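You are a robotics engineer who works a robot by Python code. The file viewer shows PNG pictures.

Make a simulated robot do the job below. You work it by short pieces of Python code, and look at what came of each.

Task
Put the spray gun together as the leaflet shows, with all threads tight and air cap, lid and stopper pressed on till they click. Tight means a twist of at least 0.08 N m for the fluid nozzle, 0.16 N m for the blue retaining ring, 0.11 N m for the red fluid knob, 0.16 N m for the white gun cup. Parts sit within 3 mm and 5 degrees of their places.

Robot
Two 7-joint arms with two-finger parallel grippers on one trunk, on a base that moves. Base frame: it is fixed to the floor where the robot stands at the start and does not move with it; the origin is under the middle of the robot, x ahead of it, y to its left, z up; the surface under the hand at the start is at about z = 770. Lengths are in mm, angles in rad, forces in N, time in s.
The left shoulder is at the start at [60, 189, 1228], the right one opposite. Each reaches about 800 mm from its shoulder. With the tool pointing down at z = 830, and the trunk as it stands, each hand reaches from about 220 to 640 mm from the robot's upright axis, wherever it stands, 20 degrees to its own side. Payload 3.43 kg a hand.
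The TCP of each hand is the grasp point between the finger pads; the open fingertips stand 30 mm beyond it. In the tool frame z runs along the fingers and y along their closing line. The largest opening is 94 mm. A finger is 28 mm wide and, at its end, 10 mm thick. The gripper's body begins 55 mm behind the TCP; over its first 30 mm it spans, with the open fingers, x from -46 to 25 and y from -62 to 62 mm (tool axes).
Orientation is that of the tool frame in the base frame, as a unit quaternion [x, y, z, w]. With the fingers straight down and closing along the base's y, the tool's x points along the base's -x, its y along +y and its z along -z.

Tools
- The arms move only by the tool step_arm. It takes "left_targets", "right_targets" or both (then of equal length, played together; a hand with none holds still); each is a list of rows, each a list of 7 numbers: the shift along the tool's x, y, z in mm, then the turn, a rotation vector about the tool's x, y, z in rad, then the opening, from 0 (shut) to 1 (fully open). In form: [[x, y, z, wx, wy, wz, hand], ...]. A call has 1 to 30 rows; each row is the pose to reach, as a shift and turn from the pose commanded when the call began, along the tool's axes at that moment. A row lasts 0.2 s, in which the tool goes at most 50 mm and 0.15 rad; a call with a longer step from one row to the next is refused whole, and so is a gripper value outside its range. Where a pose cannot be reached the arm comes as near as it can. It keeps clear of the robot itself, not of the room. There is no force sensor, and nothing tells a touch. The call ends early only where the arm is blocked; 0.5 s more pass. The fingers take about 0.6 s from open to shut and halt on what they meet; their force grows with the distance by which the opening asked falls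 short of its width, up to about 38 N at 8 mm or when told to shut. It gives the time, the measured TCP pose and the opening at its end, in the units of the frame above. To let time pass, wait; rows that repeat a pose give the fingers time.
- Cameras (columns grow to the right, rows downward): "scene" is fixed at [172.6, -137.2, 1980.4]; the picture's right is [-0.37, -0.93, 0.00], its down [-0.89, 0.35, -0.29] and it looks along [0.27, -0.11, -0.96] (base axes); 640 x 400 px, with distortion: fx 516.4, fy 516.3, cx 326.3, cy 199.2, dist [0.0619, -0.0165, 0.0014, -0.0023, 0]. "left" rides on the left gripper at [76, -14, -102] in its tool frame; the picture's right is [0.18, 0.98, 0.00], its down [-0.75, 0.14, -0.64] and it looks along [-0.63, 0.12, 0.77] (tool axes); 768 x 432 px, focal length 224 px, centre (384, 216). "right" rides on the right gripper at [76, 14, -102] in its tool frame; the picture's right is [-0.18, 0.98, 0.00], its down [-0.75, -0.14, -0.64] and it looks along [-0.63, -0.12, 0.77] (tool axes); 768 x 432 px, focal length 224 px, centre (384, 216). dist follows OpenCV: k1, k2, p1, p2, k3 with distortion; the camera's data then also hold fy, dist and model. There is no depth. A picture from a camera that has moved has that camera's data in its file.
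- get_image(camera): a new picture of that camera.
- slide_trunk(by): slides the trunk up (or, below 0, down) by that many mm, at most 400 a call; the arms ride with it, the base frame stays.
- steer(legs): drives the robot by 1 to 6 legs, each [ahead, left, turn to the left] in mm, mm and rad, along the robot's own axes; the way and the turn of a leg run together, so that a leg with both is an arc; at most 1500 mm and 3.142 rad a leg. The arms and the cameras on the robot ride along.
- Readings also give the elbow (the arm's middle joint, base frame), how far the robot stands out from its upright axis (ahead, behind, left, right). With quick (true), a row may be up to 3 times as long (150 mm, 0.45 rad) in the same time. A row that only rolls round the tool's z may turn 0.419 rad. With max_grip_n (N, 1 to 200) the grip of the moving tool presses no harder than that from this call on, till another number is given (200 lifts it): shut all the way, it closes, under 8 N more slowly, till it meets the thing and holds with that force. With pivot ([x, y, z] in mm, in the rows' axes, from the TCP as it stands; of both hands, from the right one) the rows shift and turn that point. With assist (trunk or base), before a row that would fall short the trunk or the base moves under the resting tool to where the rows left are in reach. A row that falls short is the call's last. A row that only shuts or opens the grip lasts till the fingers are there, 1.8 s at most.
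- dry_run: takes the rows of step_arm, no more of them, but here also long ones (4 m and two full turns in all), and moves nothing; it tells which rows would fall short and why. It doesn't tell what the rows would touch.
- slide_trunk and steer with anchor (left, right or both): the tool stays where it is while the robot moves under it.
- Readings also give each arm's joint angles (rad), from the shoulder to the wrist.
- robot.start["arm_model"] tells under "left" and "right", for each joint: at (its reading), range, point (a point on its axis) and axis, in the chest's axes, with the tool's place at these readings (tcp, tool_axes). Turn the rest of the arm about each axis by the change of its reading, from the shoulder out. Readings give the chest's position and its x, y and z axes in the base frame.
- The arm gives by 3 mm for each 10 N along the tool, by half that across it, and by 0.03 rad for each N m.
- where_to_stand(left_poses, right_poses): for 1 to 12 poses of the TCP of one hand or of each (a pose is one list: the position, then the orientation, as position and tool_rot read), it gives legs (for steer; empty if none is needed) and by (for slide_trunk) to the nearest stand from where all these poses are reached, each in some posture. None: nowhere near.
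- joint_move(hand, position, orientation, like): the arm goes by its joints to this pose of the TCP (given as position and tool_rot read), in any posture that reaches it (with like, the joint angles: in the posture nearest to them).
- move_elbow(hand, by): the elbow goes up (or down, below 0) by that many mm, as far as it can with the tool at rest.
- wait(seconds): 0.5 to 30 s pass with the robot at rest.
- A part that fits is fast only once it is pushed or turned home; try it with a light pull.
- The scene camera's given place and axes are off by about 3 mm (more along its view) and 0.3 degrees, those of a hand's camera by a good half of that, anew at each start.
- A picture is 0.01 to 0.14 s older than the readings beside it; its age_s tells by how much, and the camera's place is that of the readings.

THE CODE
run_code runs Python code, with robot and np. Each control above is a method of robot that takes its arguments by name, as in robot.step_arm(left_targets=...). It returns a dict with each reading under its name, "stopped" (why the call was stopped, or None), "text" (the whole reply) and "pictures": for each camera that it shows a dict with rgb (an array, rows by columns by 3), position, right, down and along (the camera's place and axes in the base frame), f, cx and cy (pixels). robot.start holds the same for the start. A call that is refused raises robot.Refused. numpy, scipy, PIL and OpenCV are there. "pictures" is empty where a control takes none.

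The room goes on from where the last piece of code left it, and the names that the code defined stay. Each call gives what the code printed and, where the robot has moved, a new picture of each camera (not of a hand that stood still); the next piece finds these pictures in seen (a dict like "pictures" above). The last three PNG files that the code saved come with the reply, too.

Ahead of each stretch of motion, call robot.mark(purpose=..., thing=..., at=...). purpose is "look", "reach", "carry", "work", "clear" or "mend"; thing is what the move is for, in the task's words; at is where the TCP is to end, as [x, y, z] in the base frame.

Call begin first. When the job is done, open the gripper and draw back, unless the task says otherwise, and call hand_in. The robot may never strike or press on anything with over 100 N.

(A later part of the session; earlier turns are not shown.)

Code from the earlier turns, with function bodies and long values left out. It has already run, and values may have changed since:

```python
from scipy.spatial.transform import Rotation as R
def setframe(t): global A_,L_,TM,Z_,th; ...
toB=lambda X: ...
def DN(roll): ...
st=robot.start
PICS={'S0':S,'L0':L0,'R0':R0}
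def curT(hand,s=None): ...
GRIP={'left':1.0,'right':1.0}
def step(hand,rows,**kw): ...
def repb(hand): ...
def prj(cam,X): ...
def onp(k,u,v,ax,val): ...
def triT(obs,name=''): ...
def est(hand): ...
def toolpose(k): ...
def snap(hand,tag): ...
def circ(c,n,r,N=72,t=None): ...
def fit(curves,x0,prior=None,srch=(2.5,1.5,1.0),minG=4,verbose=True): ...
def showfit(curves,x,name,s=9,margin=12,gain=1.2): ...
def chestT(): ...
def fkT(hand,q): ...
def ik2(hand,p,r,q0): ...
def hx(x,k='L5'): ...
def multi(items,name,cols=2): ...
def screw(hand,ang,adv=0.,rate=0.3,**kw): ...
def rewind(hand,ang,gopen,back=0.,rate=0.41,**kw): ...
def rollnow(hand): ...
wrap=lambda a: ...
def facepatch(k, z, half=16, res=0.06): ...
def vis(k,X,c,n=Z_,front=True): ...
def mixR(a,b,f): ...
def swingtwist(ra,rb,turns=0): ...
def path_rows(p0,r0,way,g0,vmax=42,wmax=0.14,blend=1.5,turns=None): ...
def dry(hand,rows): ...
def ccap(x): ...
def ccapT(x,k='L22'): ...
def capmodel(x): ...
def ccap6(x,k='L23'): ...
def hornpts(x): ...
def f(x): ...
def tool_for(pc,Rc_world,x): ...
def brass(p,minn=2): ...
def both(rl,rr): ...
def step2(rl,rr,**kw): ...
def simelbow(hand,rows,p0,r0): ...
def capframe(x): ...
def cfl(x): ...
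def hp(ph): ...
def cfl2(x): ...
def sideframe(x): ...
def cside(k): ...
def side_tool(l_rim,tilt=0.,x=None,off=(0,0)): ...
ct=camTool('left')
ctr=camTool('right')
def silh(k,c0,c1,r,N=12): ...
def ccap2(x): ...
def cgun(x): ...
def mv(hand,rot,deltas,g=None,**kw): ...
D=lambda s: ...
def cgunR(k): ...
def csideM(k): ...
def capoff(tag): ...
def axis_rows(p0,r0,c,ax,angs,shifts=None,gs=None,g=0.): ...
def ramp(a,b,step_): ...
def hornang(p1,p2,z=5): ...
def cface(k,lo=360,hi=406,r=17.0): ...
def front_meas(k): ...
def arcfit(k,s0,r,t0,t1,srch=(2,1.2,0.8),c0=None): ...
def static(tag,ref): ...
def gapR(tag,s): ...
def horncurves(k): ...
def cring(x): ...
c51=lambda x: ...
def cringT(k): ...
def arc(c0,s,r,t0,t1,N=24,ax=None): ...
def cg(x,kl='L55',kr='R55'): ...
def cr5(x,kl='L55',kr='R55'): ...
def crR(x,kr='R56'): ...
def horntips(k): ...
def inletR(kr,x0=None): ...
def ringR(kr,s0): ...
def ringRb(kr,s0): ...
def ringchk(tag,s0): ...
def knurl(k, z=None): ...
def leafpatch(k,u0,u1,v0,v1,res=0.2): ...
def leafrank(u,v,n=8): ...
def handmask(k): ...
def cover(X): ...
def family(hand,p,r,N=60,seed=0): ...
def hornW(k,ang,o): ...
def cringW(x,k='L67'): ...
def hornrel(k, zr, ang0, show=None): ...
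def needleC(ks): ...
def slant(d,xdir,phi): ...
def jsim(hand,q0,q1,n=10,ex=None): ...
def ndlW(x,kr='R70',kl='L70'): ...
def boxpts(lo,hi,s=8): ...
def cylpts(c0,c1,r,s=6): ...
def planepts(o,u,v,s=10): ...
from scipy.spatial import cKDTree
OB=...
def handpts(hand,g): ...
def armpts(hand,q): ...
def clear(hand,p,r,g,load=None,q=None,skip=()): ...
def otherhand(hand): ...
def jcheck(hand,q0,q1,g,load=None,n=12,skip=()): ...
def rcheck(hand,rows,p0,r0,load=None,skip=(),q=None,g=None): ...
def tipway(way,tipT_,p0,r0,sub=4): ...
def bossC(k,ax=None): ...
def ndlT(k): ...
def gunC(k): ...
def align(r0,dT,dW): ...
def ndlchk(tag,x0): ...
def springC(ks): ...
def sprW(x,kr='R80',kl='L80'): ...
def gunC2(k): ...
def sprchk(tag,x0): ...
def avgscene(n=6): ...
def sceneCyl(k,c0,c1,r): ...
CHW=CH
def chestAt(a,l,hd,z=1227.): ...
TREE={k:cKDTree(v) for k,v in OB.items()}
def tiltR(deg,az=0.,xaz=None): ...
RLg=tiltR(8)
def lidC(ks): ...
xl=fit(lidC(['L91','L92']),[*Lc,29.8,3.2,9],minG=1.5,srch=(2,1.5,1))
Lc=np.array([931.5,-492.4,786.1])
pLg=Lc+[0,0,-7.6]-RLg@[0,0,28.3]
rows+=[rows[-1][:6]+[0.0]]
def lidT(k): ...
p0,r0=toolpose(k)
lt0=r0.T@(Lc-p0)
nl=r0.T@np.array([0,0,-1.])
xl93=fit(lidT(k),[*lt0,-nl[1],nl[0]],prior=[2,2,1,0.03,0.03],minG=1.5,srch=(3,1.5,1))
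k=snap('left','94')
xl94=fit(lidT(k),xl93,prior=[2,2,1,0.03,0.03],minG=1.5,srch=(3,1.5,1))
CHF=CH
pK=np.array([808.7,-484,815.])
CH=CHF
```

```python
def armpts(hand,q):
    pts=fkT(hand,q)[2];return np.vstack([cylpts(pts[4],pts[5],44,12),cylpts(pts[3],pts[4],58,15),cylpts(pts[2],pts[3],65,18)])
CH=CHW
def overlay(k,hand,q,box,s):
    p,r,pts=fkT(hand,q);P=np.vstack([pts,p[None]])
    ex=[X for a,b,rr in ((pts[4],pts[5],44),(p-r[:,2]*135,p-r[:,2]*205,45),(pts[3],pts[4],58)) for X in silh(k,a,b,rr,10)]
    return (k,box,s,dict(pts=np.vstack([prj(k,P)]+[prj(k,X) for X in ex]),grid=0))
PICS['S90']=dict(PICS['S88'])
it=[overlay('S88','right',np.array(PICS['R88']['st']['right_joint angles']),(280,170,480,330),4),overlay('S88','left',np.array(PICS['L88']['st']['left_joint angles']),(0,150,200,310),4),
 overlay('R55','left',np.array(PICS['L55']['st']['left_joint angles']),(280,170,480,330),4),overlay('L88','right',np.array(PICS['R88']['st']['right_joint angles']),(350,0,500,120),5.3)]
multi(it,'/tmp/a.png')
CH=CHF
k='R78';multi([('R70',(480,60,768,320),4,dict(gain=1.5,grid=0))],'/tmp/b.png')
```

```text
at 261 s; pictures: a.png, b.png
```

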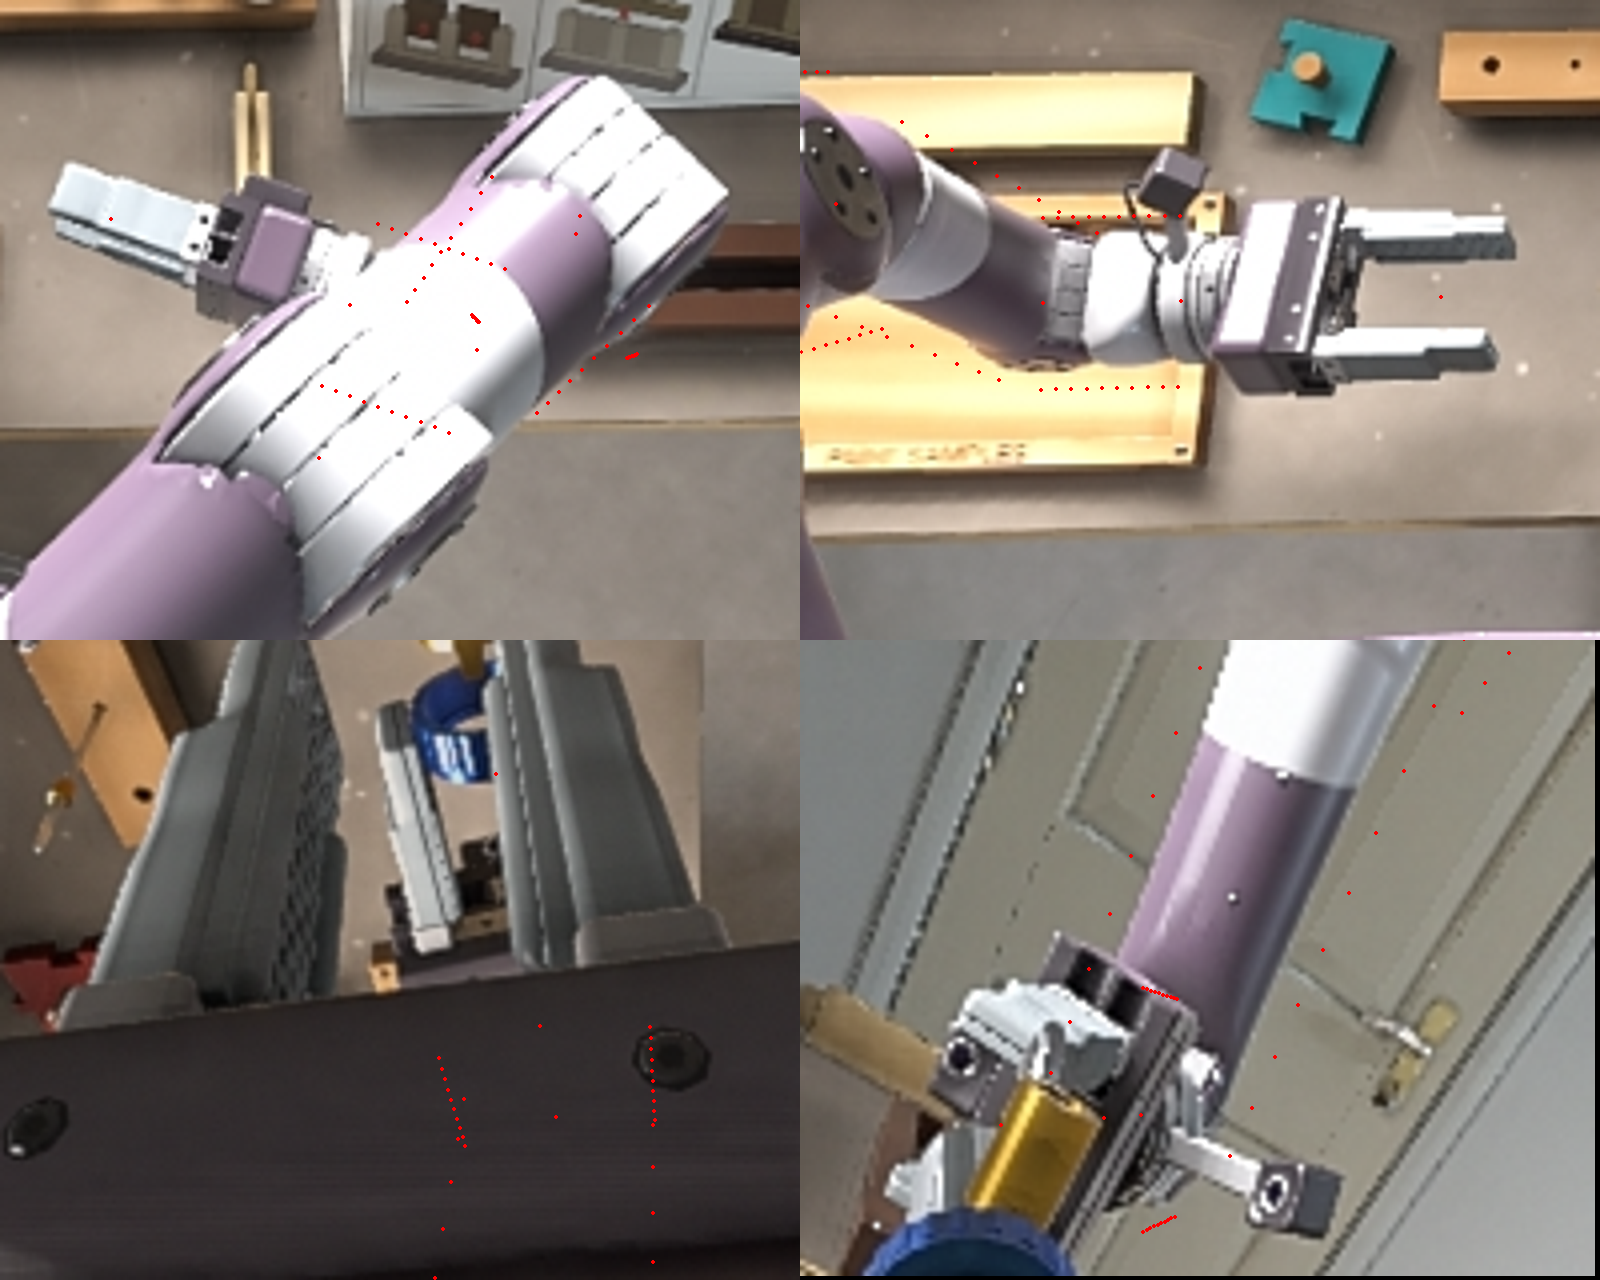

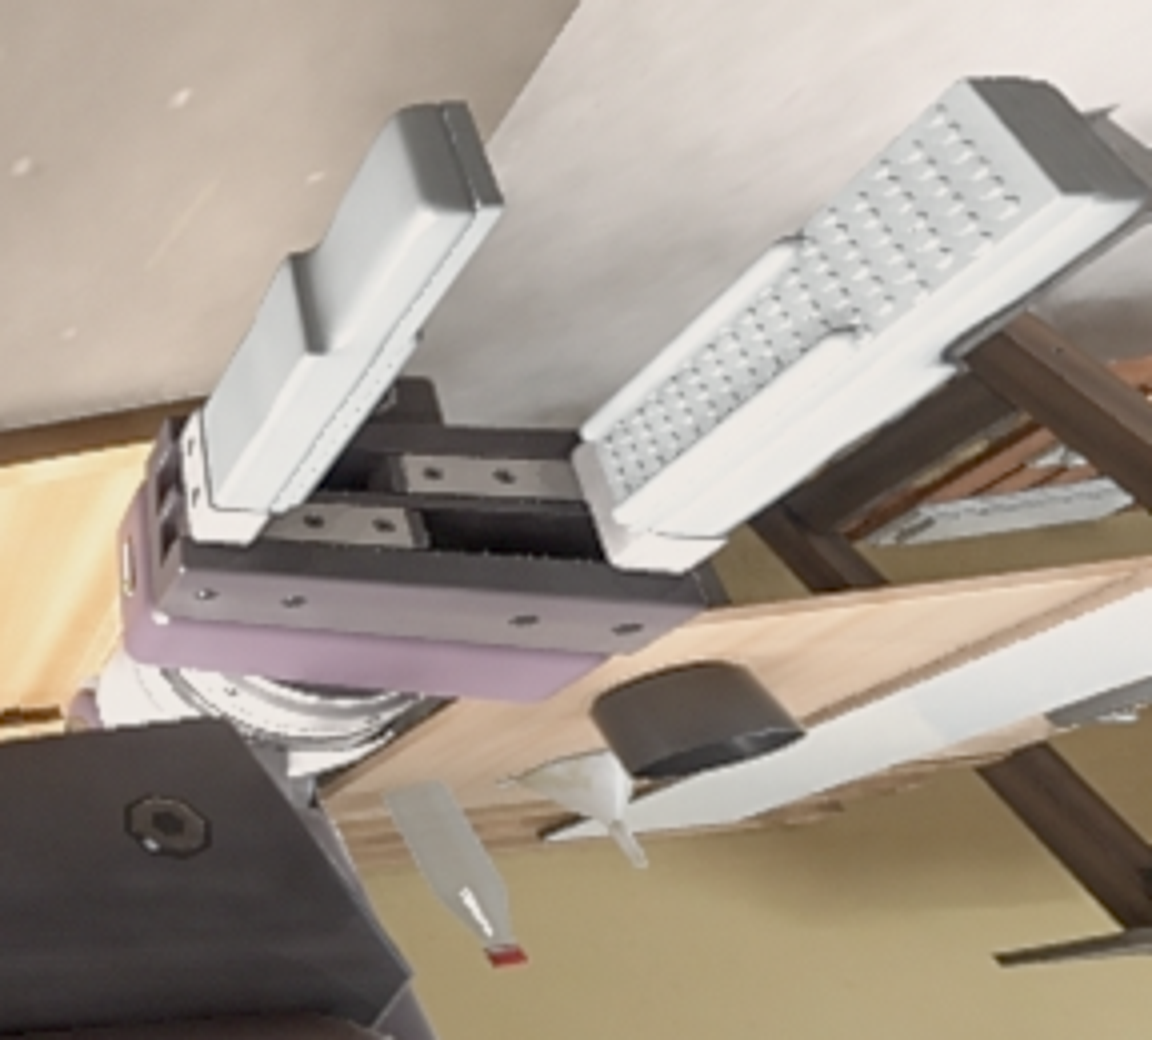

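```python
def armpts(hand,q):
    pts=fkT(hand,q)[2];return np.vstack([cylpts(pts[4],pts[5],36,8),cylpts(pts[3],pts[4],52,15),cylpts(pts[2],pts[3],62,18)])
def handpts(hand,g):
    w=47*g;sg=1 if hand=='right' else -1
    P=[boxpts([-15,w,-55],[15,w+15,8],7),boxpts([-15,-w-15,-55],[15,-w,8],7),boxpts([-14,w,8],[14,w+10,29],5),boxpts([-14,-w-10,8],[14,-w,29],5),boxpts([-27,-56,-115],[27,56,-55],8),boxpts([-47,-18,-100],[-27,18,-55],8),cylpts([0,0,-115],[0,0,-240],38,8),boxpts([58,sg*14-20,-132],[102,sg*14+20,-86],8),boxpts([27,-12,-140],[70,12,-115],10)]
    return np.vstack(P)
CH=chestT();Kc=np.array([808.7,-484,805.]);RK=DN(-2.75);pK=Kc+[0,0,-20+28.3]
for dz in (0,20,45):
    q,e1,e2=ik2('right',pK+[0,0,dz],RK,np.array([-0.59,1.29,0.29,1.01,0,0.55,-2.5]));print(q,round(e1,1),clear('right',pK+[0,0,dz],RK,0.5,None,q,skip=('table','knob')))
for j3 in (-0.3,0.0,0.6):
    q,e1,e2=ik2('right',pK,RK,np.array([-0.59,1.29,j3,1.01,0,0.55,-2.5]));print(j3,q,round(e1,1),clear('right',pK,RK,0.5,None,q,skip=('table','knob')))
pl,rl=est('left');pr,rr=est('right')
o,C=CH;pLw=o+C@[385,300,0];pLw[2]=1120;RLw=R.from_rotvec([0,0,0.35]).as_matrix()@rl
wl=[(np.array([906,-491,895.]),rl,0),(np.array([888,-489,950.]),rl,0),(np.array([880,-485,1075.]),rl,0),(np.array([860,-430,1115.]),rl,0),(pLw,RLw,0)]
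rowsL=path_rows(pl,rl,wl,0.,vmax=38,blend=2)
pre=pK+[2,0,48]
wr=[(np.array([640,-800,1110.]),DN(-1.9),0.45),(np.array([795,-660,1075.]),DN(-2.55),0.5),(np.array([826,-510,985.]),RK,0.5),(pre+[10,-2,50],RK,0.5),(pre,RK,0.5,20)]
rowsR=path_rows(pr,rr,wr,GRIP['right'],vmax=40,wmax=0.135,blend=2.5)
loadL=cylpts([-1,0,21],[1,0,37],30,6)
TREE.pop('other',None)
rcheck('left',rowsL,pl,rl,loadL,g=0.63);print();rcheck('right',rowsR,pr,rr)
def paircheck(rowsL,pl,rl,rowsR,pr,rr,gl=None,gr=None):
    a,b=both(rowsL,rowsR);ql=np.array(st['left_joint angles']);qr=np.array(st['right_joint angles']);out=[]
    for x,y in zip(a,b):
        P=[]
        for hand,w,p0,r0,g in (('left',x,pl,rl,gl),('right',y,pr,rr,gr)):
            p=p0+r0@w[:3];r=r0@R.from_rotvec(w[3:6]).as_matrix();q=ik2(hand,p,r,ql if hand=='left' else qr)[0]
            if hand=='left': ql=q
            else: qr=q
            P.append(np.vstack([handpts(hand,w[6] if g is None else g)@r.T+p,armpts(hand,q)]))
        out.append(round(cKDTree(P[0]).query(P[1])[0].min()))
    print('between arms',out)
paircheck(rowsL,pl,rl,rowsR,pr,rr,gl=0.63)
```

```text
[-0.59  1.3   0.29  1.   -0.    0.55 -2.51] 0.0 [(15, 'leafD'), (119, 'wall'), (126, 'sill')]
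[-0.59  1.24  0.29  1.06 -0.    0.56 -2.51] 0.0 [(30, 'leafD'), (110, 'sill'), (119, 'wall')]
[-0.59  1.16  0.29  1.12 -0.    0.57 -2.51] 0.0 [(38, 'leafD'), (92, 'sill'), (119, 'wall')]
-0.3 [-0.59  1.57 -0.28  1.35 -0.    0.51 -2.51] 0.0 [(15, 'leafD'), (119, 'wall'), (126, 'sill')]
0.0 [-0.59  1.42  0.01  1.19 -0.    0.51 -2.51] 0.0 [(15, 'leafD'), (119, 'wall'), (126, 'sill')]
0.6 [-0.59  1.2   0.58  0.74 -0.    0.62 -2.51] 0.0 [(15, 'leafD'), (119, 'wall'), (126, 'sill')]
0 [ 921. -493.  847.] [-0.18  1.18  0.39  0.95 -0.15  0.49  0.66]  [(38, 'table'), (43, 'sill'), (65, 'wall')]
1 [ 913. -492.  871.] [-0.19  1.09  0.4   1.06 -0.16  0.48  0.67]  [(47, 'sill'), (62, 'table'), (72, 'knob')]
2 [ 903. -491.  905.] [-0.2   0.97  0.4   1.18 -0.16  0.47  0.69]  [(52, 'leafD'), (53, 'sill'), (83, 'wall')]
3 [ 893. -489.  939.] [-0.21  0.86  0.4   1.28 -0.16  0.49  0.69]  [(42, 'leafD'), (49, 'sill'), (93, 'wall')]
4 [ 887. -488.  974.] [-0.21  0.76  0.4   1.34 -0.15  0.52  0.69]  [(41, 'leafD'), (49, 'sill'), (99, 'wall')]
5 [ 884. -487. 1010.] [-0.21  0.67  0.4   1.37 -0.14  0.58  0.67]  [(50, 'sill'), (58, 'leafD'), (101, 'wall')]
6 [ 882. -486. 1045.] [-0.21  0.58  0.39  1.39 -0.12  0.65  0.66]  [(58, 'sill'), (87, 'leafD'), (104, 'wall')]
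7 [ 877. -475. 1076.] [-0.2   0.5   0.39  1.43 -0.11  0.7   0.63]  [(62, 'sill'), (109, 'wall'), (113, 'leafD')]
8 [ 868. -452. 1098.] [-0.16  0.4   0.39  1.51 -0.11  0.71  0.59]  [(71, 'sill'), (112, 'leafD'), (117, 'wall')]
9 [ 859. -422. 1112.] [-0.11  0.32  0.4   1.61 -0.1   0.7   0.56]  [(80, 'sill'), (107, 'leafD'), (127, 'wall')]
10 [ 850. -389. 1116.] [-0.05  0.25  0.4   1.7  -0.1   0.67  0.56]  [(89, 'sill'), (100, 'leafD'), (134, 'wall')]
11 [ 841. -354. 1117.] [ 0.03  0.2   0.4   1.78 -0.11  0.63  0.55]  [(93, 'leafD'), (98, 'sill'), (142, 'wall')]
12 [ 832. -320. 1118.] [ 0.11  0.15  0.4   1.86 -0.11  0.61  0.54]  [(86, 'leafD'), (107, 'sill')]
13 [ 823. -285. 1119.] [ 0.2   0.11  0.4   1.92 -0.11  0.58  0.52]  [(79, 'leafD'), (116, 'sill'), (144, 'leafS')]
14 [ 817. -261. 1120.] [ 0.27  0.09  0.4   1.95 -0.1   0.57  0.5 ]  [(74, 'leafD'), (122, 'sill'), (131, 'leafS')]
15 [ 815. -253. 1120.] [ 0.29  0.08  0.4   1.96 -0.1   0.57  0.49]  [(73, 'leafD'), (124, 'sill'), (125, 'leafS')]

0 [ 432. -874. 1125.] [0.9  0.2  0.05 2.26 0.   0.64 0.04]  []
1 [ 437. -872. 1125.] [0.88 0.2  0.05 2.26 0.   0.64 0.14]  []
2 [ 446. -869. 1124.] [0.85 0.2  0.05 2.26 0.   0.63 0.3 ]  []
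3 [ 455. -866. 1123.] [0.81 0.2  0.05 2.26 0.   0.63 0.47]  []
4 [ 464. -862. 1123.] [0.78 0.2  0.05 2.26 0.   0.63 0.63]  []
5 [ 473. -859. 1122.] [0.75 0.21 0.05 2.26 0.   0.63 0.8 ]  []
6 [ 482. -856. 1121.] [0.72 0.21 0.05 2.25 0.   0.63 0.97]  []
7 [ 491. -853. 1121.] [0.68 0.22 0.05 2.25 0.   0.63 1.13]  []
8 [ 500. -850. 1120.] [0.65 0.23 0.05 2.24 0.   0.63 1.3 ]  []
9 [ 509. -846. 1119.] [0.62 0.23 0.05 2.23 0.   0.63 1.46]  []
10 [ 518. -843. 1119.] [0.59 0.24 0.05 2.22 0.   0.63 1.63]  []
11 [ 527. -840. 1118.] [0.56 0.25 0.05 2.21 0.   0.63 1.79]  []
12 [ 536. -837. 1117.] [0.53 0.26 0.05 2.2  0.   0.63 1.96]  []
13 [ 545. -834. 1117.] [0.5  0.27 0.05 2.19 0.   0.64 2.12]  []
14 [ 554. -830. 1116.] [0.47 0.28 0.05 2.18 0.   0.64 2.28]  [(146, 'holder')]
15 [ 563. -827. 1116.] [0.45 0.29 0.05 2.16 0.   0.64 2.45]  [(138, 'holder')]
16 [ 573. -824. 1115.] [0.42 0.3  0.05 2.15 0.   0.65 2.61]  [(131, 'holder')]
17 [ 582. -821. 1114.] [0.39 0.31 0.05 2.13 0.   0.65 2.77]  [(125, 'holder')]
18 [ 591. -818. 1114.] [0.37 0.32 0.05 2.11 0.   0.66 2.93]  [(121, 'holder')]
19 [ 600. -814. 1113.] [ 0.37  0.37 -0.01  2.13  0.05  0.66  3.  ] ('ERR', np.float64(2.1), np.float64(0.04)) [(117, 'holder')]
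20 [ 609. -811. 1112.] [ 0.39  0.45 -0.15  2.2   0.16  0.63  3.  ] ('ERR', np.float64(5.9), np.float64(0.11)) [(114, 'holder')]
21 [ 618. -808. 1112.] [ 0.41  0.48 -0.21  2.25  0.27  0.59  3.  ] ('ERR', np.float64(10.0), np.float64(0.17)) [(113, 'holder')]
22 [ 627. -805. 1111.] [ 0.41  0.49 -0.21  2.29  0.39  0.53  3.  ] ('ERR', np.float64(14.5), np.float64(0.23)) [(112, 'holder')]
23 [ 638. -799. 1110.] [ 0.39  0.49 -0.21  2.32  0.51  0.46  3.  ] ('ERR', np.float64(18.8), np.float64(0.27)) [(111, 'holder')]
24 [ 658. -783. 1106.] [ 0.33  0.52 -0.21  2.32  0.58  0.42  3.  ] ('ERR', np.float64(20.9), np.float64(0.29)) [(107, 'holder')]
25 [ 685. -759. 1100.] [ 0.23  0.55 -0.21  2.28  0.58  0.42  3.  ] ('ERR', np.float64(20.7), np.float64(0.29)) [(101, 'holder'), (141, 'leafD')]
26 [ 714. -733. 1093.] [ 0.14  0.6  -0.21  2.21  0.55  0.44  3.  ] ('ERR', np.float64(19.9), np.float64(0.29)) [(94, 'holder'), (109, 'leafD')]
27 [ 743. -707. 1087.] [ 0.05  0.66 -0.21  2.12  0.51  0.48  3.  ] ('ERR', np.float64(19.0), np.float64(0.29)) [(83, 'leafD'), (88, 'holder')]
28 [ 771. -680. 1079.] [-0.03  0.72 -0.21  2.02  0.47  0.52  3.  ] ('ERR', np.float64(18.2), np.float64(0.29)) [(70, 'leafD'), (80, 'holder')]
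29 [ 792. -651. 1068.] [-0.11  0.78 -0.21  1.94  0.46  0.54  3.  ] ('ERR', np.float64(17.7), np.float64(0.29)) [(66, 'leafD'), (69, 'holder'), (144, 'wall')]
30 [ 804. -619. 1050.] [-0.19  0.84 -0.21  1.92  0.48  0.51  3.  ] ('ERR', np.float64(17.6), np.float64(0.29)) [(57, 'leafD'), (58, 'holder'), (130, 'wall')]
31 [ 810. -585. 1030.] [-0.27  0.89 -0.21  1.9   0.51  0.46  3.  ] ('ERR', np.float64(17.8), np.float64(0.29)) [(48, 'leafD'), (69, 'holder'), (116, 'sill')]
32 [ 817. -551. 1010.] [-0.34  0.95 -0.21  1.87  0.55  0.42  3.  ] ('ERR', np.float64(18.1), np.float64(0.29)) [(44, 'leafD'), (95, 'sill'), (96, 'holder')]
33 [ 822. -522.  986.] [-0.41  1.02 -0.21  1.83  0.58  0.38  3.  ] ('ERR', np.float64(18.3), np.float64(0.28)) [(39, 'leafD'), (68, 'sill'), (106, 'wall')]
34 [ 823. -502.  955.] [-0.46  1.1  -0.21  1.8   0.62  0.33  3.  ] ('ERR', np.float64(18.0), np.float64(0.27)) [(40, 'leafD'), (56, 'sill'), (104, 'wall')]
35 [ 821. -491.  922.] [-0.49  1.18 -0.21  1.76  0.65  0.28  3.  ] ('ERR', np.float64(17.3), np.float64(0.26)) [(40, 'leafD'), (56, 'sill'), (89, 'knob')]
36 [ 817. -486.  896.] [-0.51  1.24 -0.21  1.73  0.68  0.25  3.  ] ('ERR', np.float64(16.6), np.float64(0.24)) [(40, 'leafD'), (63, 'knob'), (64, 'sill')]
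37 [ 814. -485.  877.] [-0.52  1.29 -0.21  1.71  0.69  0.23  3.  ] ('ERR', np.float64(15.8), np.float64(0.23)) [(23, 'leafD'), (44, 'knob'), (76, 'sill')]
38 [ 811. -484.  865.] [-0.52  1.32 -0.21  1.7   0.69  0.21  3.  ] ('ERR', np.float64(15.4), np.float64(0.22)) [(13, 'leafD'), (32, 'knob'), (64, 'table')]
39 [ 811. -484.  861.] [-0.53  1.33 -0.21  1.69  0.69  0.21  3.  ] ('ERR', np.float64(15.3), np.float64(0.22)) [(10, 'leafD'), (29, 'knob'), (60, 'table')]
between arms [291, 285, 278, 273, 269, 266, 264, 264, 267, 271, 275, 278, 280, 281, 282, 281, 281, 281, 280, 283, 290, 293, 294, 293, 290, 285, 280, 274, 268, 262, 240, 208, 179, 160, 146, 138, 136, 141, 145, 147]
at 261 s; pictures: none, as the robot has not moved
```

```python
E0=np.array([728.3,-167,1036.1]);E1=np.array([734.5,-588,1036.1])
it=[]
for k in ('R0','R1','R89','L58','L45','S88'):
    for E in (E1,):
        u,v=prj(k,E)[0]
        if 10<u<760 and 10<v<425: it.append((k,(u-20,v-16,u+20,v+16),12,dict(gain=1.2,grid=5,pts=prj(k,[E]))))
multi(it,'/tmp/a.png',cols=3);print([i[0] for i in it])
RK=DN(1.57)
wr=[(np.array([640,-805,1110.]),DN(1.4),0.45),(np.array([800,-665,1075.]),DN(1.55),0.5),(np.array([832,-520,990.]),RK,0.5),(pre+[18,-3,50],RK,0.5),(pre,RK,0.5,20)]
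rowsR=path_rows(pr,rr,wr,GRIP['right'],vmax=40,wmax=0.135,blend=2.5)
rcheck('right',rowsR,pr,rr);paircheck(rowsL,pl,rl,rowsR,pr,rr,gl=0.63)
```

```text
['R0', 'R1', 'R89', 'L58', 'L45', 'S88']
0 [ 437. -872. 1125.] [0.88 0.2  0.05 2.26 0.   0.64 0.04]  []
1 [ 459. -865. 1123.] [0.8  0.2  0.05 2.26 0.   0.63 0.13]  []
2 [ 494. -853. 1121.] [0.68 0.22 0.05 2.24 0.   0.63 0.27]  []
3 [ 531. -841. 1118.] [0.55 0.26 0.05 2.2  0.   0.64 0.42]  []
4 [ 568. -829. 1115.] [0.44 0.3  0.05 2.14 0.   0.65 0.56]  [(130, 'holder')]
5 [ 605. -816. 1112.] [0.34 0.35 0.05 2.07 0.   0.67 0.69]  [(115, 'holder')]
6 [ 639. -800. 1109.] [ 0.24  0.4   0.05  2.   -0.    0.69  0.81]  [(110, 'holder')]
7 [ 671. -778. 1103.] [ 0.15  0.45  0.05  1.94 -0.    0.71  0.93]  [(104, 'holder')]
8 [ 700. -753. 1097.] [ 0.05  0.5   0.05  1.88 -0.    0.72  1.05]  [(98, 'holder'), (142, 'leafD')]
9 [ 729. -727. 1091.] [-0.03  0.56  0.04  1.8  -0.    0.74  1.16]  [(92, 'holder'), (118, 'leafD')]
10 [ 758. -702. 1084.] [-0.11  0.62  0.04  1.71 -0.    0.77  1.27]  [(85, 'holder'), (94, 'leafD')]
11 [ 784. -675. 1076.] [-0.18  0.69  0.04  1.61 -0.    0.8   1.36]  [(69, 'leafD'), (77, 'holder')]
12 [ 802. -646. 1063.] [-0.25  0.75  0.04  1.55 -0.    0.81  1.45]  [(49, 'leafD'), (67, 'holder')]
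13 [ 811. -614. 1045.] [-0.32  0.8   0.04  1.51 -0.    0.79  1.52]  [(40, 'leafD'), (69, 'holder'), (127, 'sill')]
14 [ 819. -580. 1025.] [-0.39  0.86  0.04  1.47 -0.    0.77  1.6 ]  [(47, 'leafD'), (89, 'holder'), (105, 'sill')]
15 [ 826. -548. 1005.] [-0.45  0.93  0.04  1.42 -0.    0.76  1.67]  [(43, 'leafD'), (92, 'sill'), (118, 'holder')]
16 [ 830. -522.  980.] [-0.51  1.    0.04  1.36 -0.    0.74  1.72]  [(41, 'leafD'), (87, 'sill'), (131, 'holder')]
17 [ 830. -502.  948.] [-0.54  1.08  0.04  1.32 -0.    0.7   1.76]  [(41, 'leafD'), (87, 'sill'), (114, 'knob')]
18 [ 827. -491.  917.] [-0.57  1.16  0.04  1.28 -0.    0.66  1.78]  [(38, 'leafD'), (83, 'knob'), (92, 'sill')]
19 [ 822. -486.  893.] [-0.58  1.21  0.04  1.27 -0.    0.62  1.8 ]  [(43, 'leafD'), (59, 'knob'), (92, 'table')]
20 [ 816. -485.  876.] [-0.59  1.24  0.05  1.28 -0.    0.58  1.8 ]  [(42, 'knob'), (45, 'leafD'), (75, 'table')]
21 [ 812. -484.  865.] [-0.59  1.26  0.05  1.28 -0.    0.55  1.81]  [(32, 'knob'), (41, 'leafD'), (64, 'table')]
22 [ 811. -484.  861.] [-0.59  1.27  0.05  1.28 -0.    0.55  1.81]  [(29, 'knob'), (40, 'leafD'), (60, 'table')]
between arms [291, 283, 274, 266, 259, 249, 207, 177, 163, 157, 153, 157, 161, 163, 154, 134, 120, 106, 105, 111, 121, 128, 130]
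at 261 s; pictures: a.png
```

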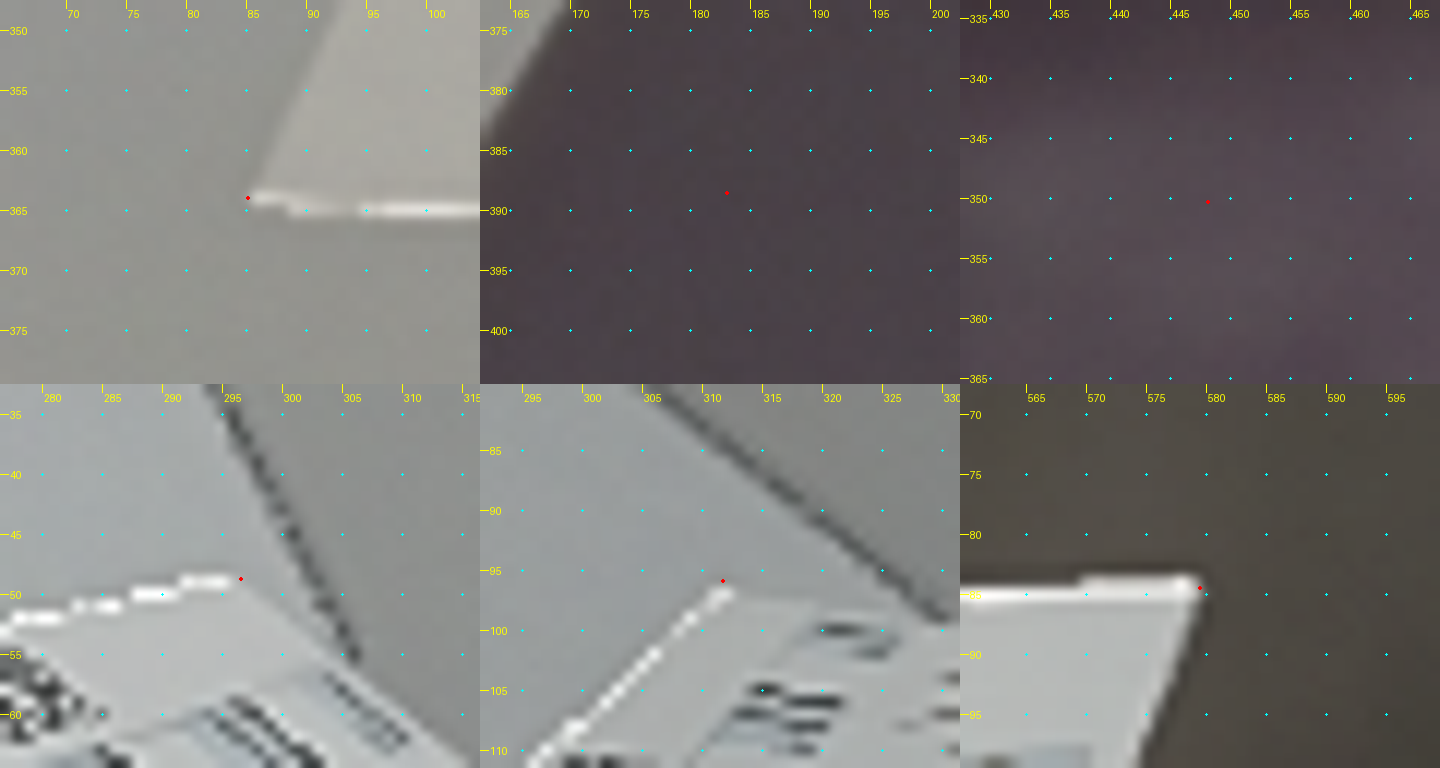

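```python
a,b=both(rowsL,rowsR);d=robot.dry_run(left_targets=a,right_targets=b)['text'];print(d)
if d.startswith('every'):
    robot.mark(purpose='reach',thing='red fluid knob',at=list(toB(pK)))
    step2(rowsL,rowsR)
    k=snap('right','95');kl=snap('left','95');repb('right');repb('left');print(pre)
    xl95=fit(lidT(kl),xl94,prior=[2,2,1,0.03,0.03],minG=1.5,srch=(3,1.5,1))
    multi([(k,(340,90,425,180),10,dict(gain=1.8,pts=prj(k,np.vstack([circ(Kc,Z_,13,16),circ([*Kc[:2],771.6],Z_,13,16)]))))],'/tmp/a.png')
```

```text
every row is in reach
right T [ 810.94 -484.45  859.91] rd [ 812.02 -483.54  859.9 ] z [-0.005, -0.0031, -1.0] x [-0.0011, 1.0, -0.0031] w 46.5 q [-0.592, 1.229, 0.12, 1.244, -0.007, 0.552, 1.817] t 267.1
left T [ 815.33 -249.6  1116.75] rd [ 814.03 -249.41 1115.2 ] z [0.1337, 0.0452, -0.99] x [-0.9289, -0.3425, -0.1411] w 59.2 q [0.302, 0.01, 0.524, 1.906, -0.099, 0.569, 0.483] t 267.1
[ 810.7 -484.   861.3]
fit [-1.5   0.21 21.62  0.    0.13] n [48, 16, 17] rms px 0.17 sd [0.14 0.05 0.27 0.   0.  ]
at 267 s; pictures: scene, right, left, a.png
```

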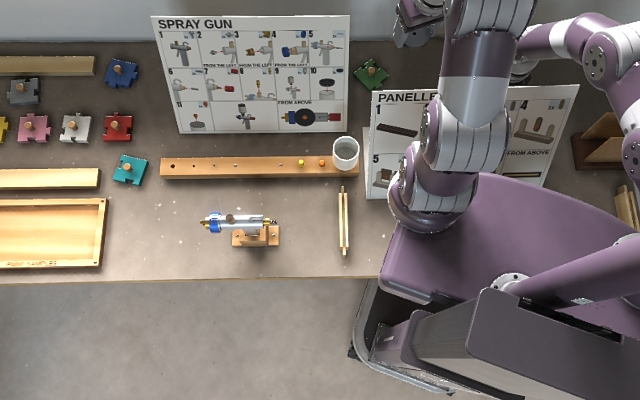

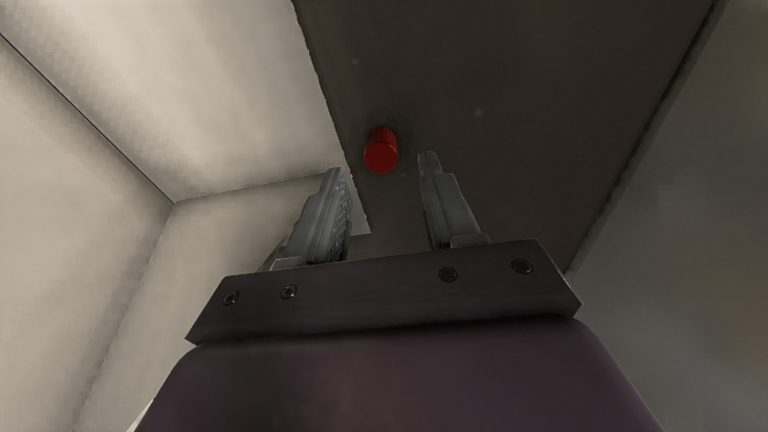

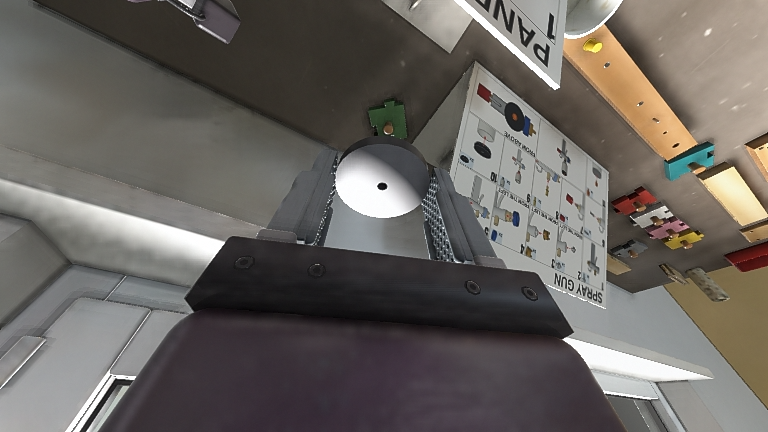

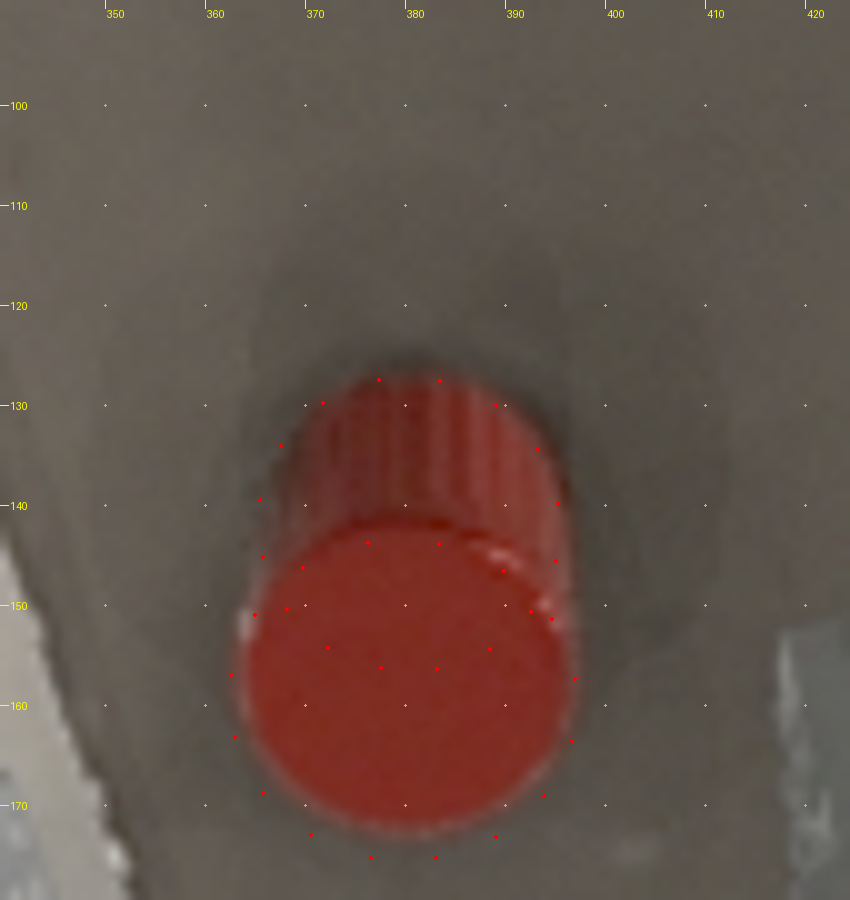

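```python
def knobC(k):
    def c(x):
        b=np.array([x[0],x[1],771.6]);t=b+[0,0,x[2]];Xb=circ(b,Z_,x[3],48)
        out=[(k,None,circ(t,Z_,x[4],48)),(k,None,Xb,vis(k,Xb,b))]+[(k,None,X) for X in silh(k,b+[0,0,3],t-[0,0,4],x[3],10)]
        return out
    return c
import copy
for k in ('R95','L91'):
    rgb=PICS[k]['rgb'].astype(float);red=np.clip((rgb[...,0]-rgb[...,1])*2.5,0,255).astype(np.uint8)
    PICS[k+'r']=dict(PICS[k],rgb=np.dstack([red]*3))
def kc(x):
    a=knobC('R95')(x);b=knobC('R95r')(x);t=np.array([x[0],x[1],771.6+x[2]]);X=circ(t,Z_,x[3],48)
    return [(a[0][0],None,a[0][2],vis('R95',a[0][2],t))]+b[1:]+[('R95r',None,X,vis('R95',X,t,Z_,False))]
xk=fit(kc,[808.5,-484,30,12.8,12.6],minG=2,srch=(2.5,1.5,1))
showfit(kc,xk,'/tmp/a.png',s=12,gain=1.6)
print('from L91',onp('L91',394.2,16.3,2,771.6+xk[2]))
```

```text
fit [ 809.33 -483.31   31.83   12.31   12.52] n [21, 22, 10, 10, 26] rms px 0.29 sd [0.06 0.13 0.4  0.08 0.09]
from L91 [ 809.1  -484.36  803.43]
at 267 s; pictures: a.png
```

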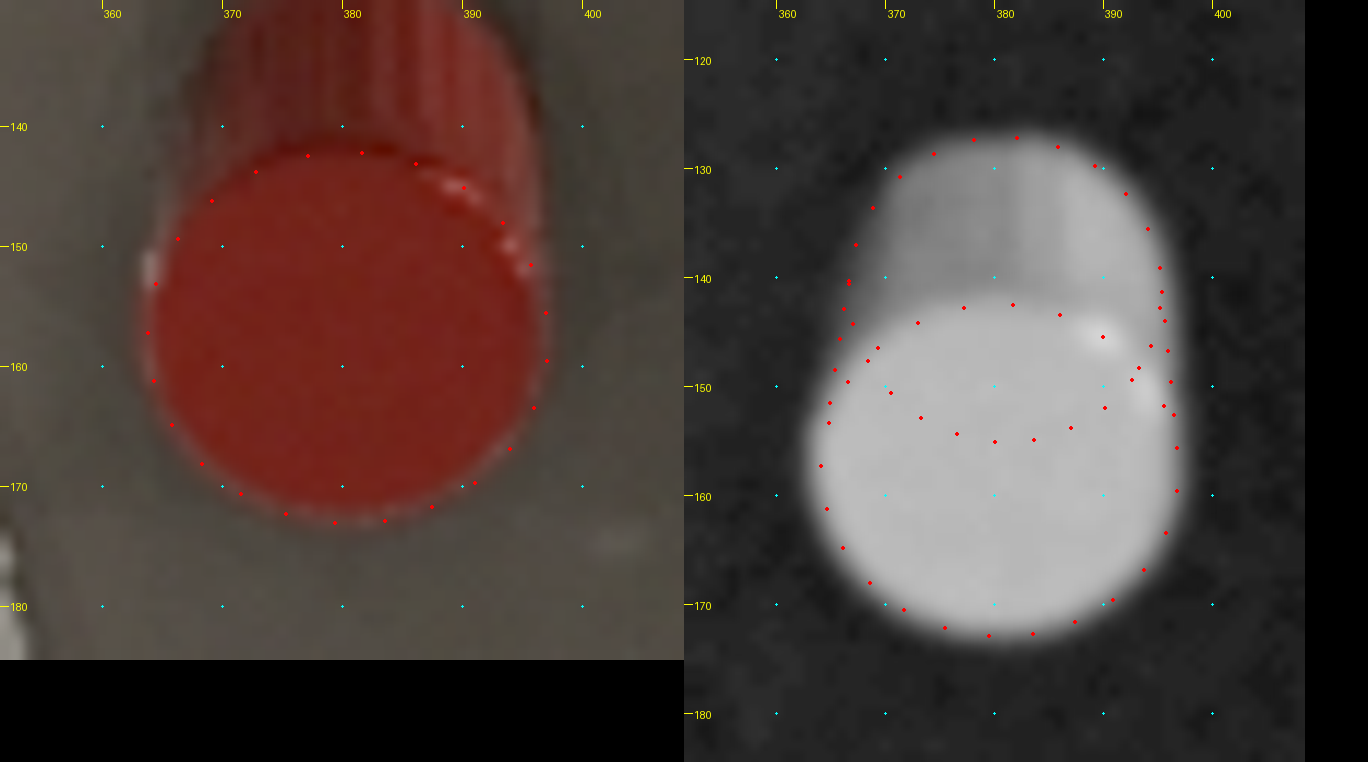

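```python
Kc=np.array([809.3,-483.5,803.4]);KH=31.8;KR=12.55;pK=Kc+[0,0,-18.5+28.3]
p0,r0=toolpose('R95')
rows=path_rows(p0,r0,[(pK+[0,0,0.3],RK,0.36)],GRIP['right'],vmax=13)
step('right',rows,max_grip_n=20)
def redpic(k):
    rgb=PICS[k]['rgb'].astype(float);red=np.clip((rgb[...,0]-rgb[...,1])*2.5,0,255).astype(np.uint8)
    PICS[k+'r']=dict(PICS[k],rgb=np.dstack([red]*3))
def knobT(k):
    redpic(k)
    def c(x):
        Rm=R.from_rotvec([x[3],x[4],0]).as_matrix();T=lambda X:np.array(X)@Rm.T+x[:3]
        X=T(circ([0,0,0],[0,0,1],KR,60));u,v=prj(ctr,X).T;X2=T(circ([0,0,KH],[0,0,1],12.35,60));u2,v2=prj(ctr,X2).T
        return [(k,ctr,X,v<v.mean()-3),(k+'r',ctr,X,v>v.mean()+3),(k+'r',ctr,X2,v2<v2.mean()-4)]
    return c
k=snap('right','96');repb('right');p0,r0=toolpose(k);kt=r0.T@(Kc-p0);print(kt)
xk96=fit(knobT(k),[*kt,0,0],prior=[2,2,0.5,0.003,0.003],minG=2,srch=(2.5,1.5,1))
showfit(knobT(k),xk96,'/tmp/a.png',s=9,gain=1.6,margin=20)
```

```text
right T [ 808.35 -484.16  814.75] rd [ 808.51 -482.74  814.8 ] z [0.0047, -0.0002, -1.0] x [-0.0019, 1.0, -0.0002] w 34.4 q [-0.595, 1.353, 0.127, 1.148, -0.007, 0.508, 1.819] t 268.7
[ 0.66  0.9  11.36]
fit [ 0.21 -0.17 12.03 -0.01 -0.01] n [24, 27, 25] rms px 0.26 sd [0.16 0.06 0.22 0.   0.  ]
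at 269 s; pictures: scene, right, a.png
```

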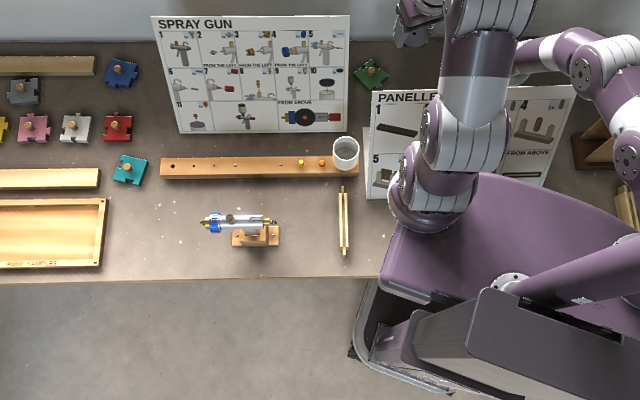

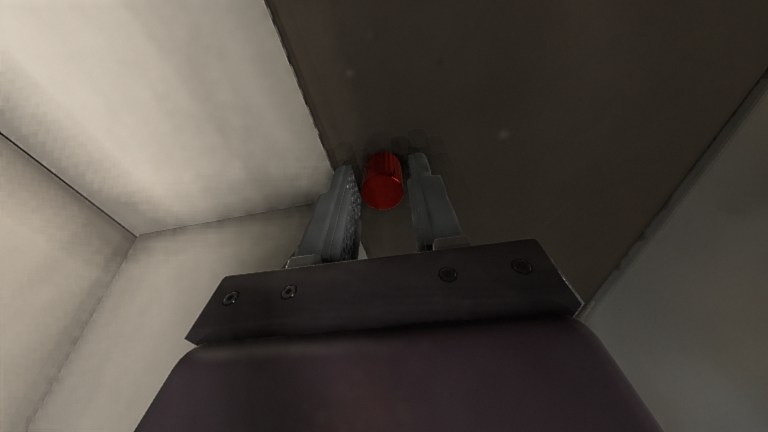

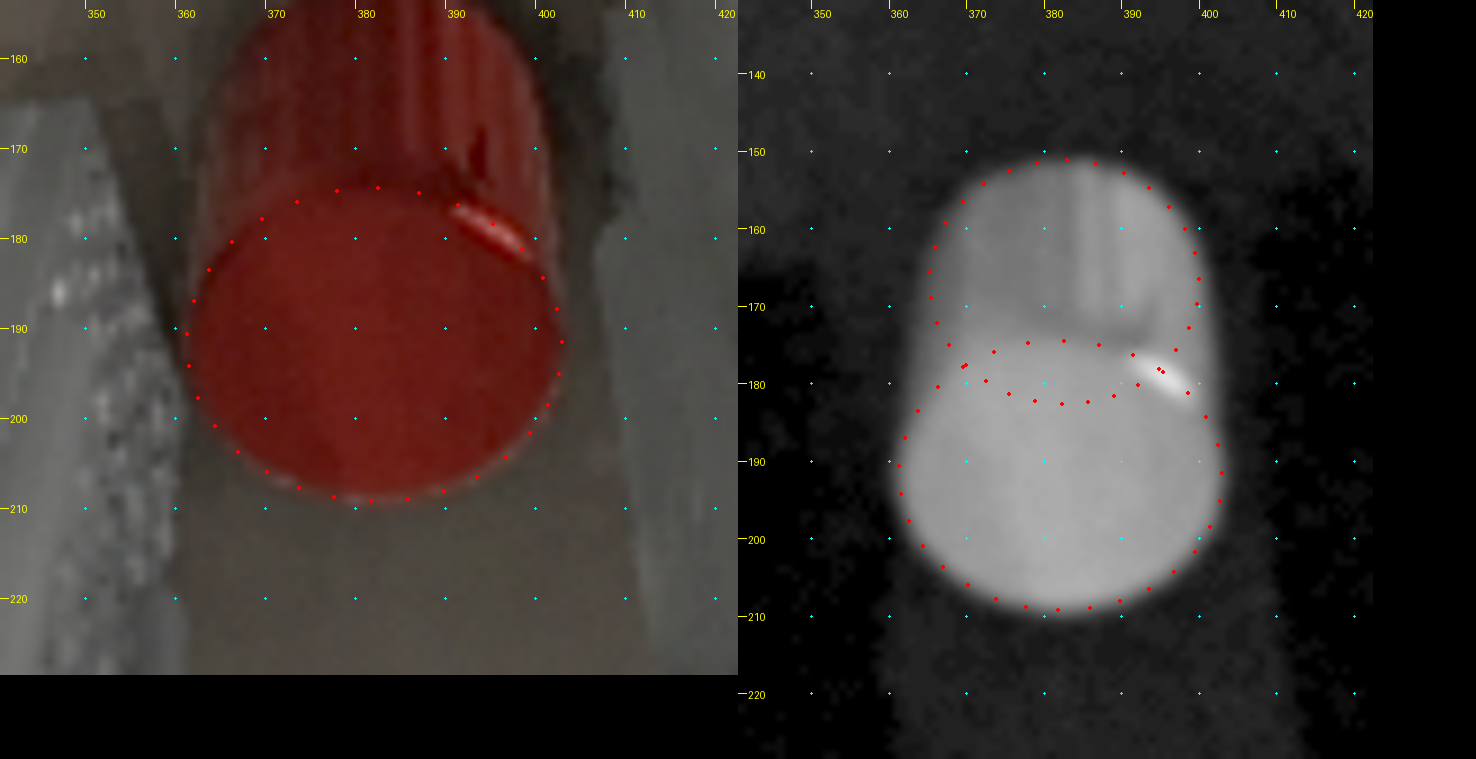

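```python
step('right',[[0,0,0,0,0,0,0.0]])
k=snap('right','97');repb('right')
xk97=fit(knobT(k),xk96,prior=[2,2,0.5,0.01,0.01],minG=2,srch=(2.5,1.5,1))
r0=toolpose(k)[1]
robot.mark(purpose='carry',thing='red fluid knob',at=list(toB([486,10,908])))
mv('right',r0,[[0,0,3],[1,0,11],[3,0,23],[5,0,32]])
k=snap('right','98');repb('right')
xk98=fit(knobT(k),xk97,prior=[2,2,0.5,0.01,0.01],minG=2,srch=(2.5,1.5,1))
showfit(knobT(k),xk98,'/tmp/a.png',s=9,gain=1.6,margin=20)
```

```text
right T [ 808.52 -483.67  814.72] rd [ 808.69 -482.67  814.8 ] z [0.0009, -0.003, -1.0] x [0.0011, 1.0, -0.003] w 24.8 q [-0.595, 1.356, 0.126, 1.143, -0.007, 0.515, 1.82] t 269.4
fit [ 0.57  0.1  11.92 -0.01 -0.01] n [16, 24, 25] rms px 0.19 sd [0.16 0.08 0.23 0.   0.  ]
right T [ 812.8  -483.25  844.35] rd [ 814.11 -484.24  844.5 ] z [-0.0012, -0.0018, -1.0] x [-0.0018, 1.0, -0.0018] w 24.8 q [-0.59, 1.276, 0.126, 1.194, -0.007, 0.545, 1.815] t 270.6
fit [ 0.42  0.03 12.21 -0.   -0.01] n [18, 24, 25] rms px 0.19 sd [0.16 0.07 0.24 0.   0.  ]
at 271 s; pictures: scene, right, a.png
```

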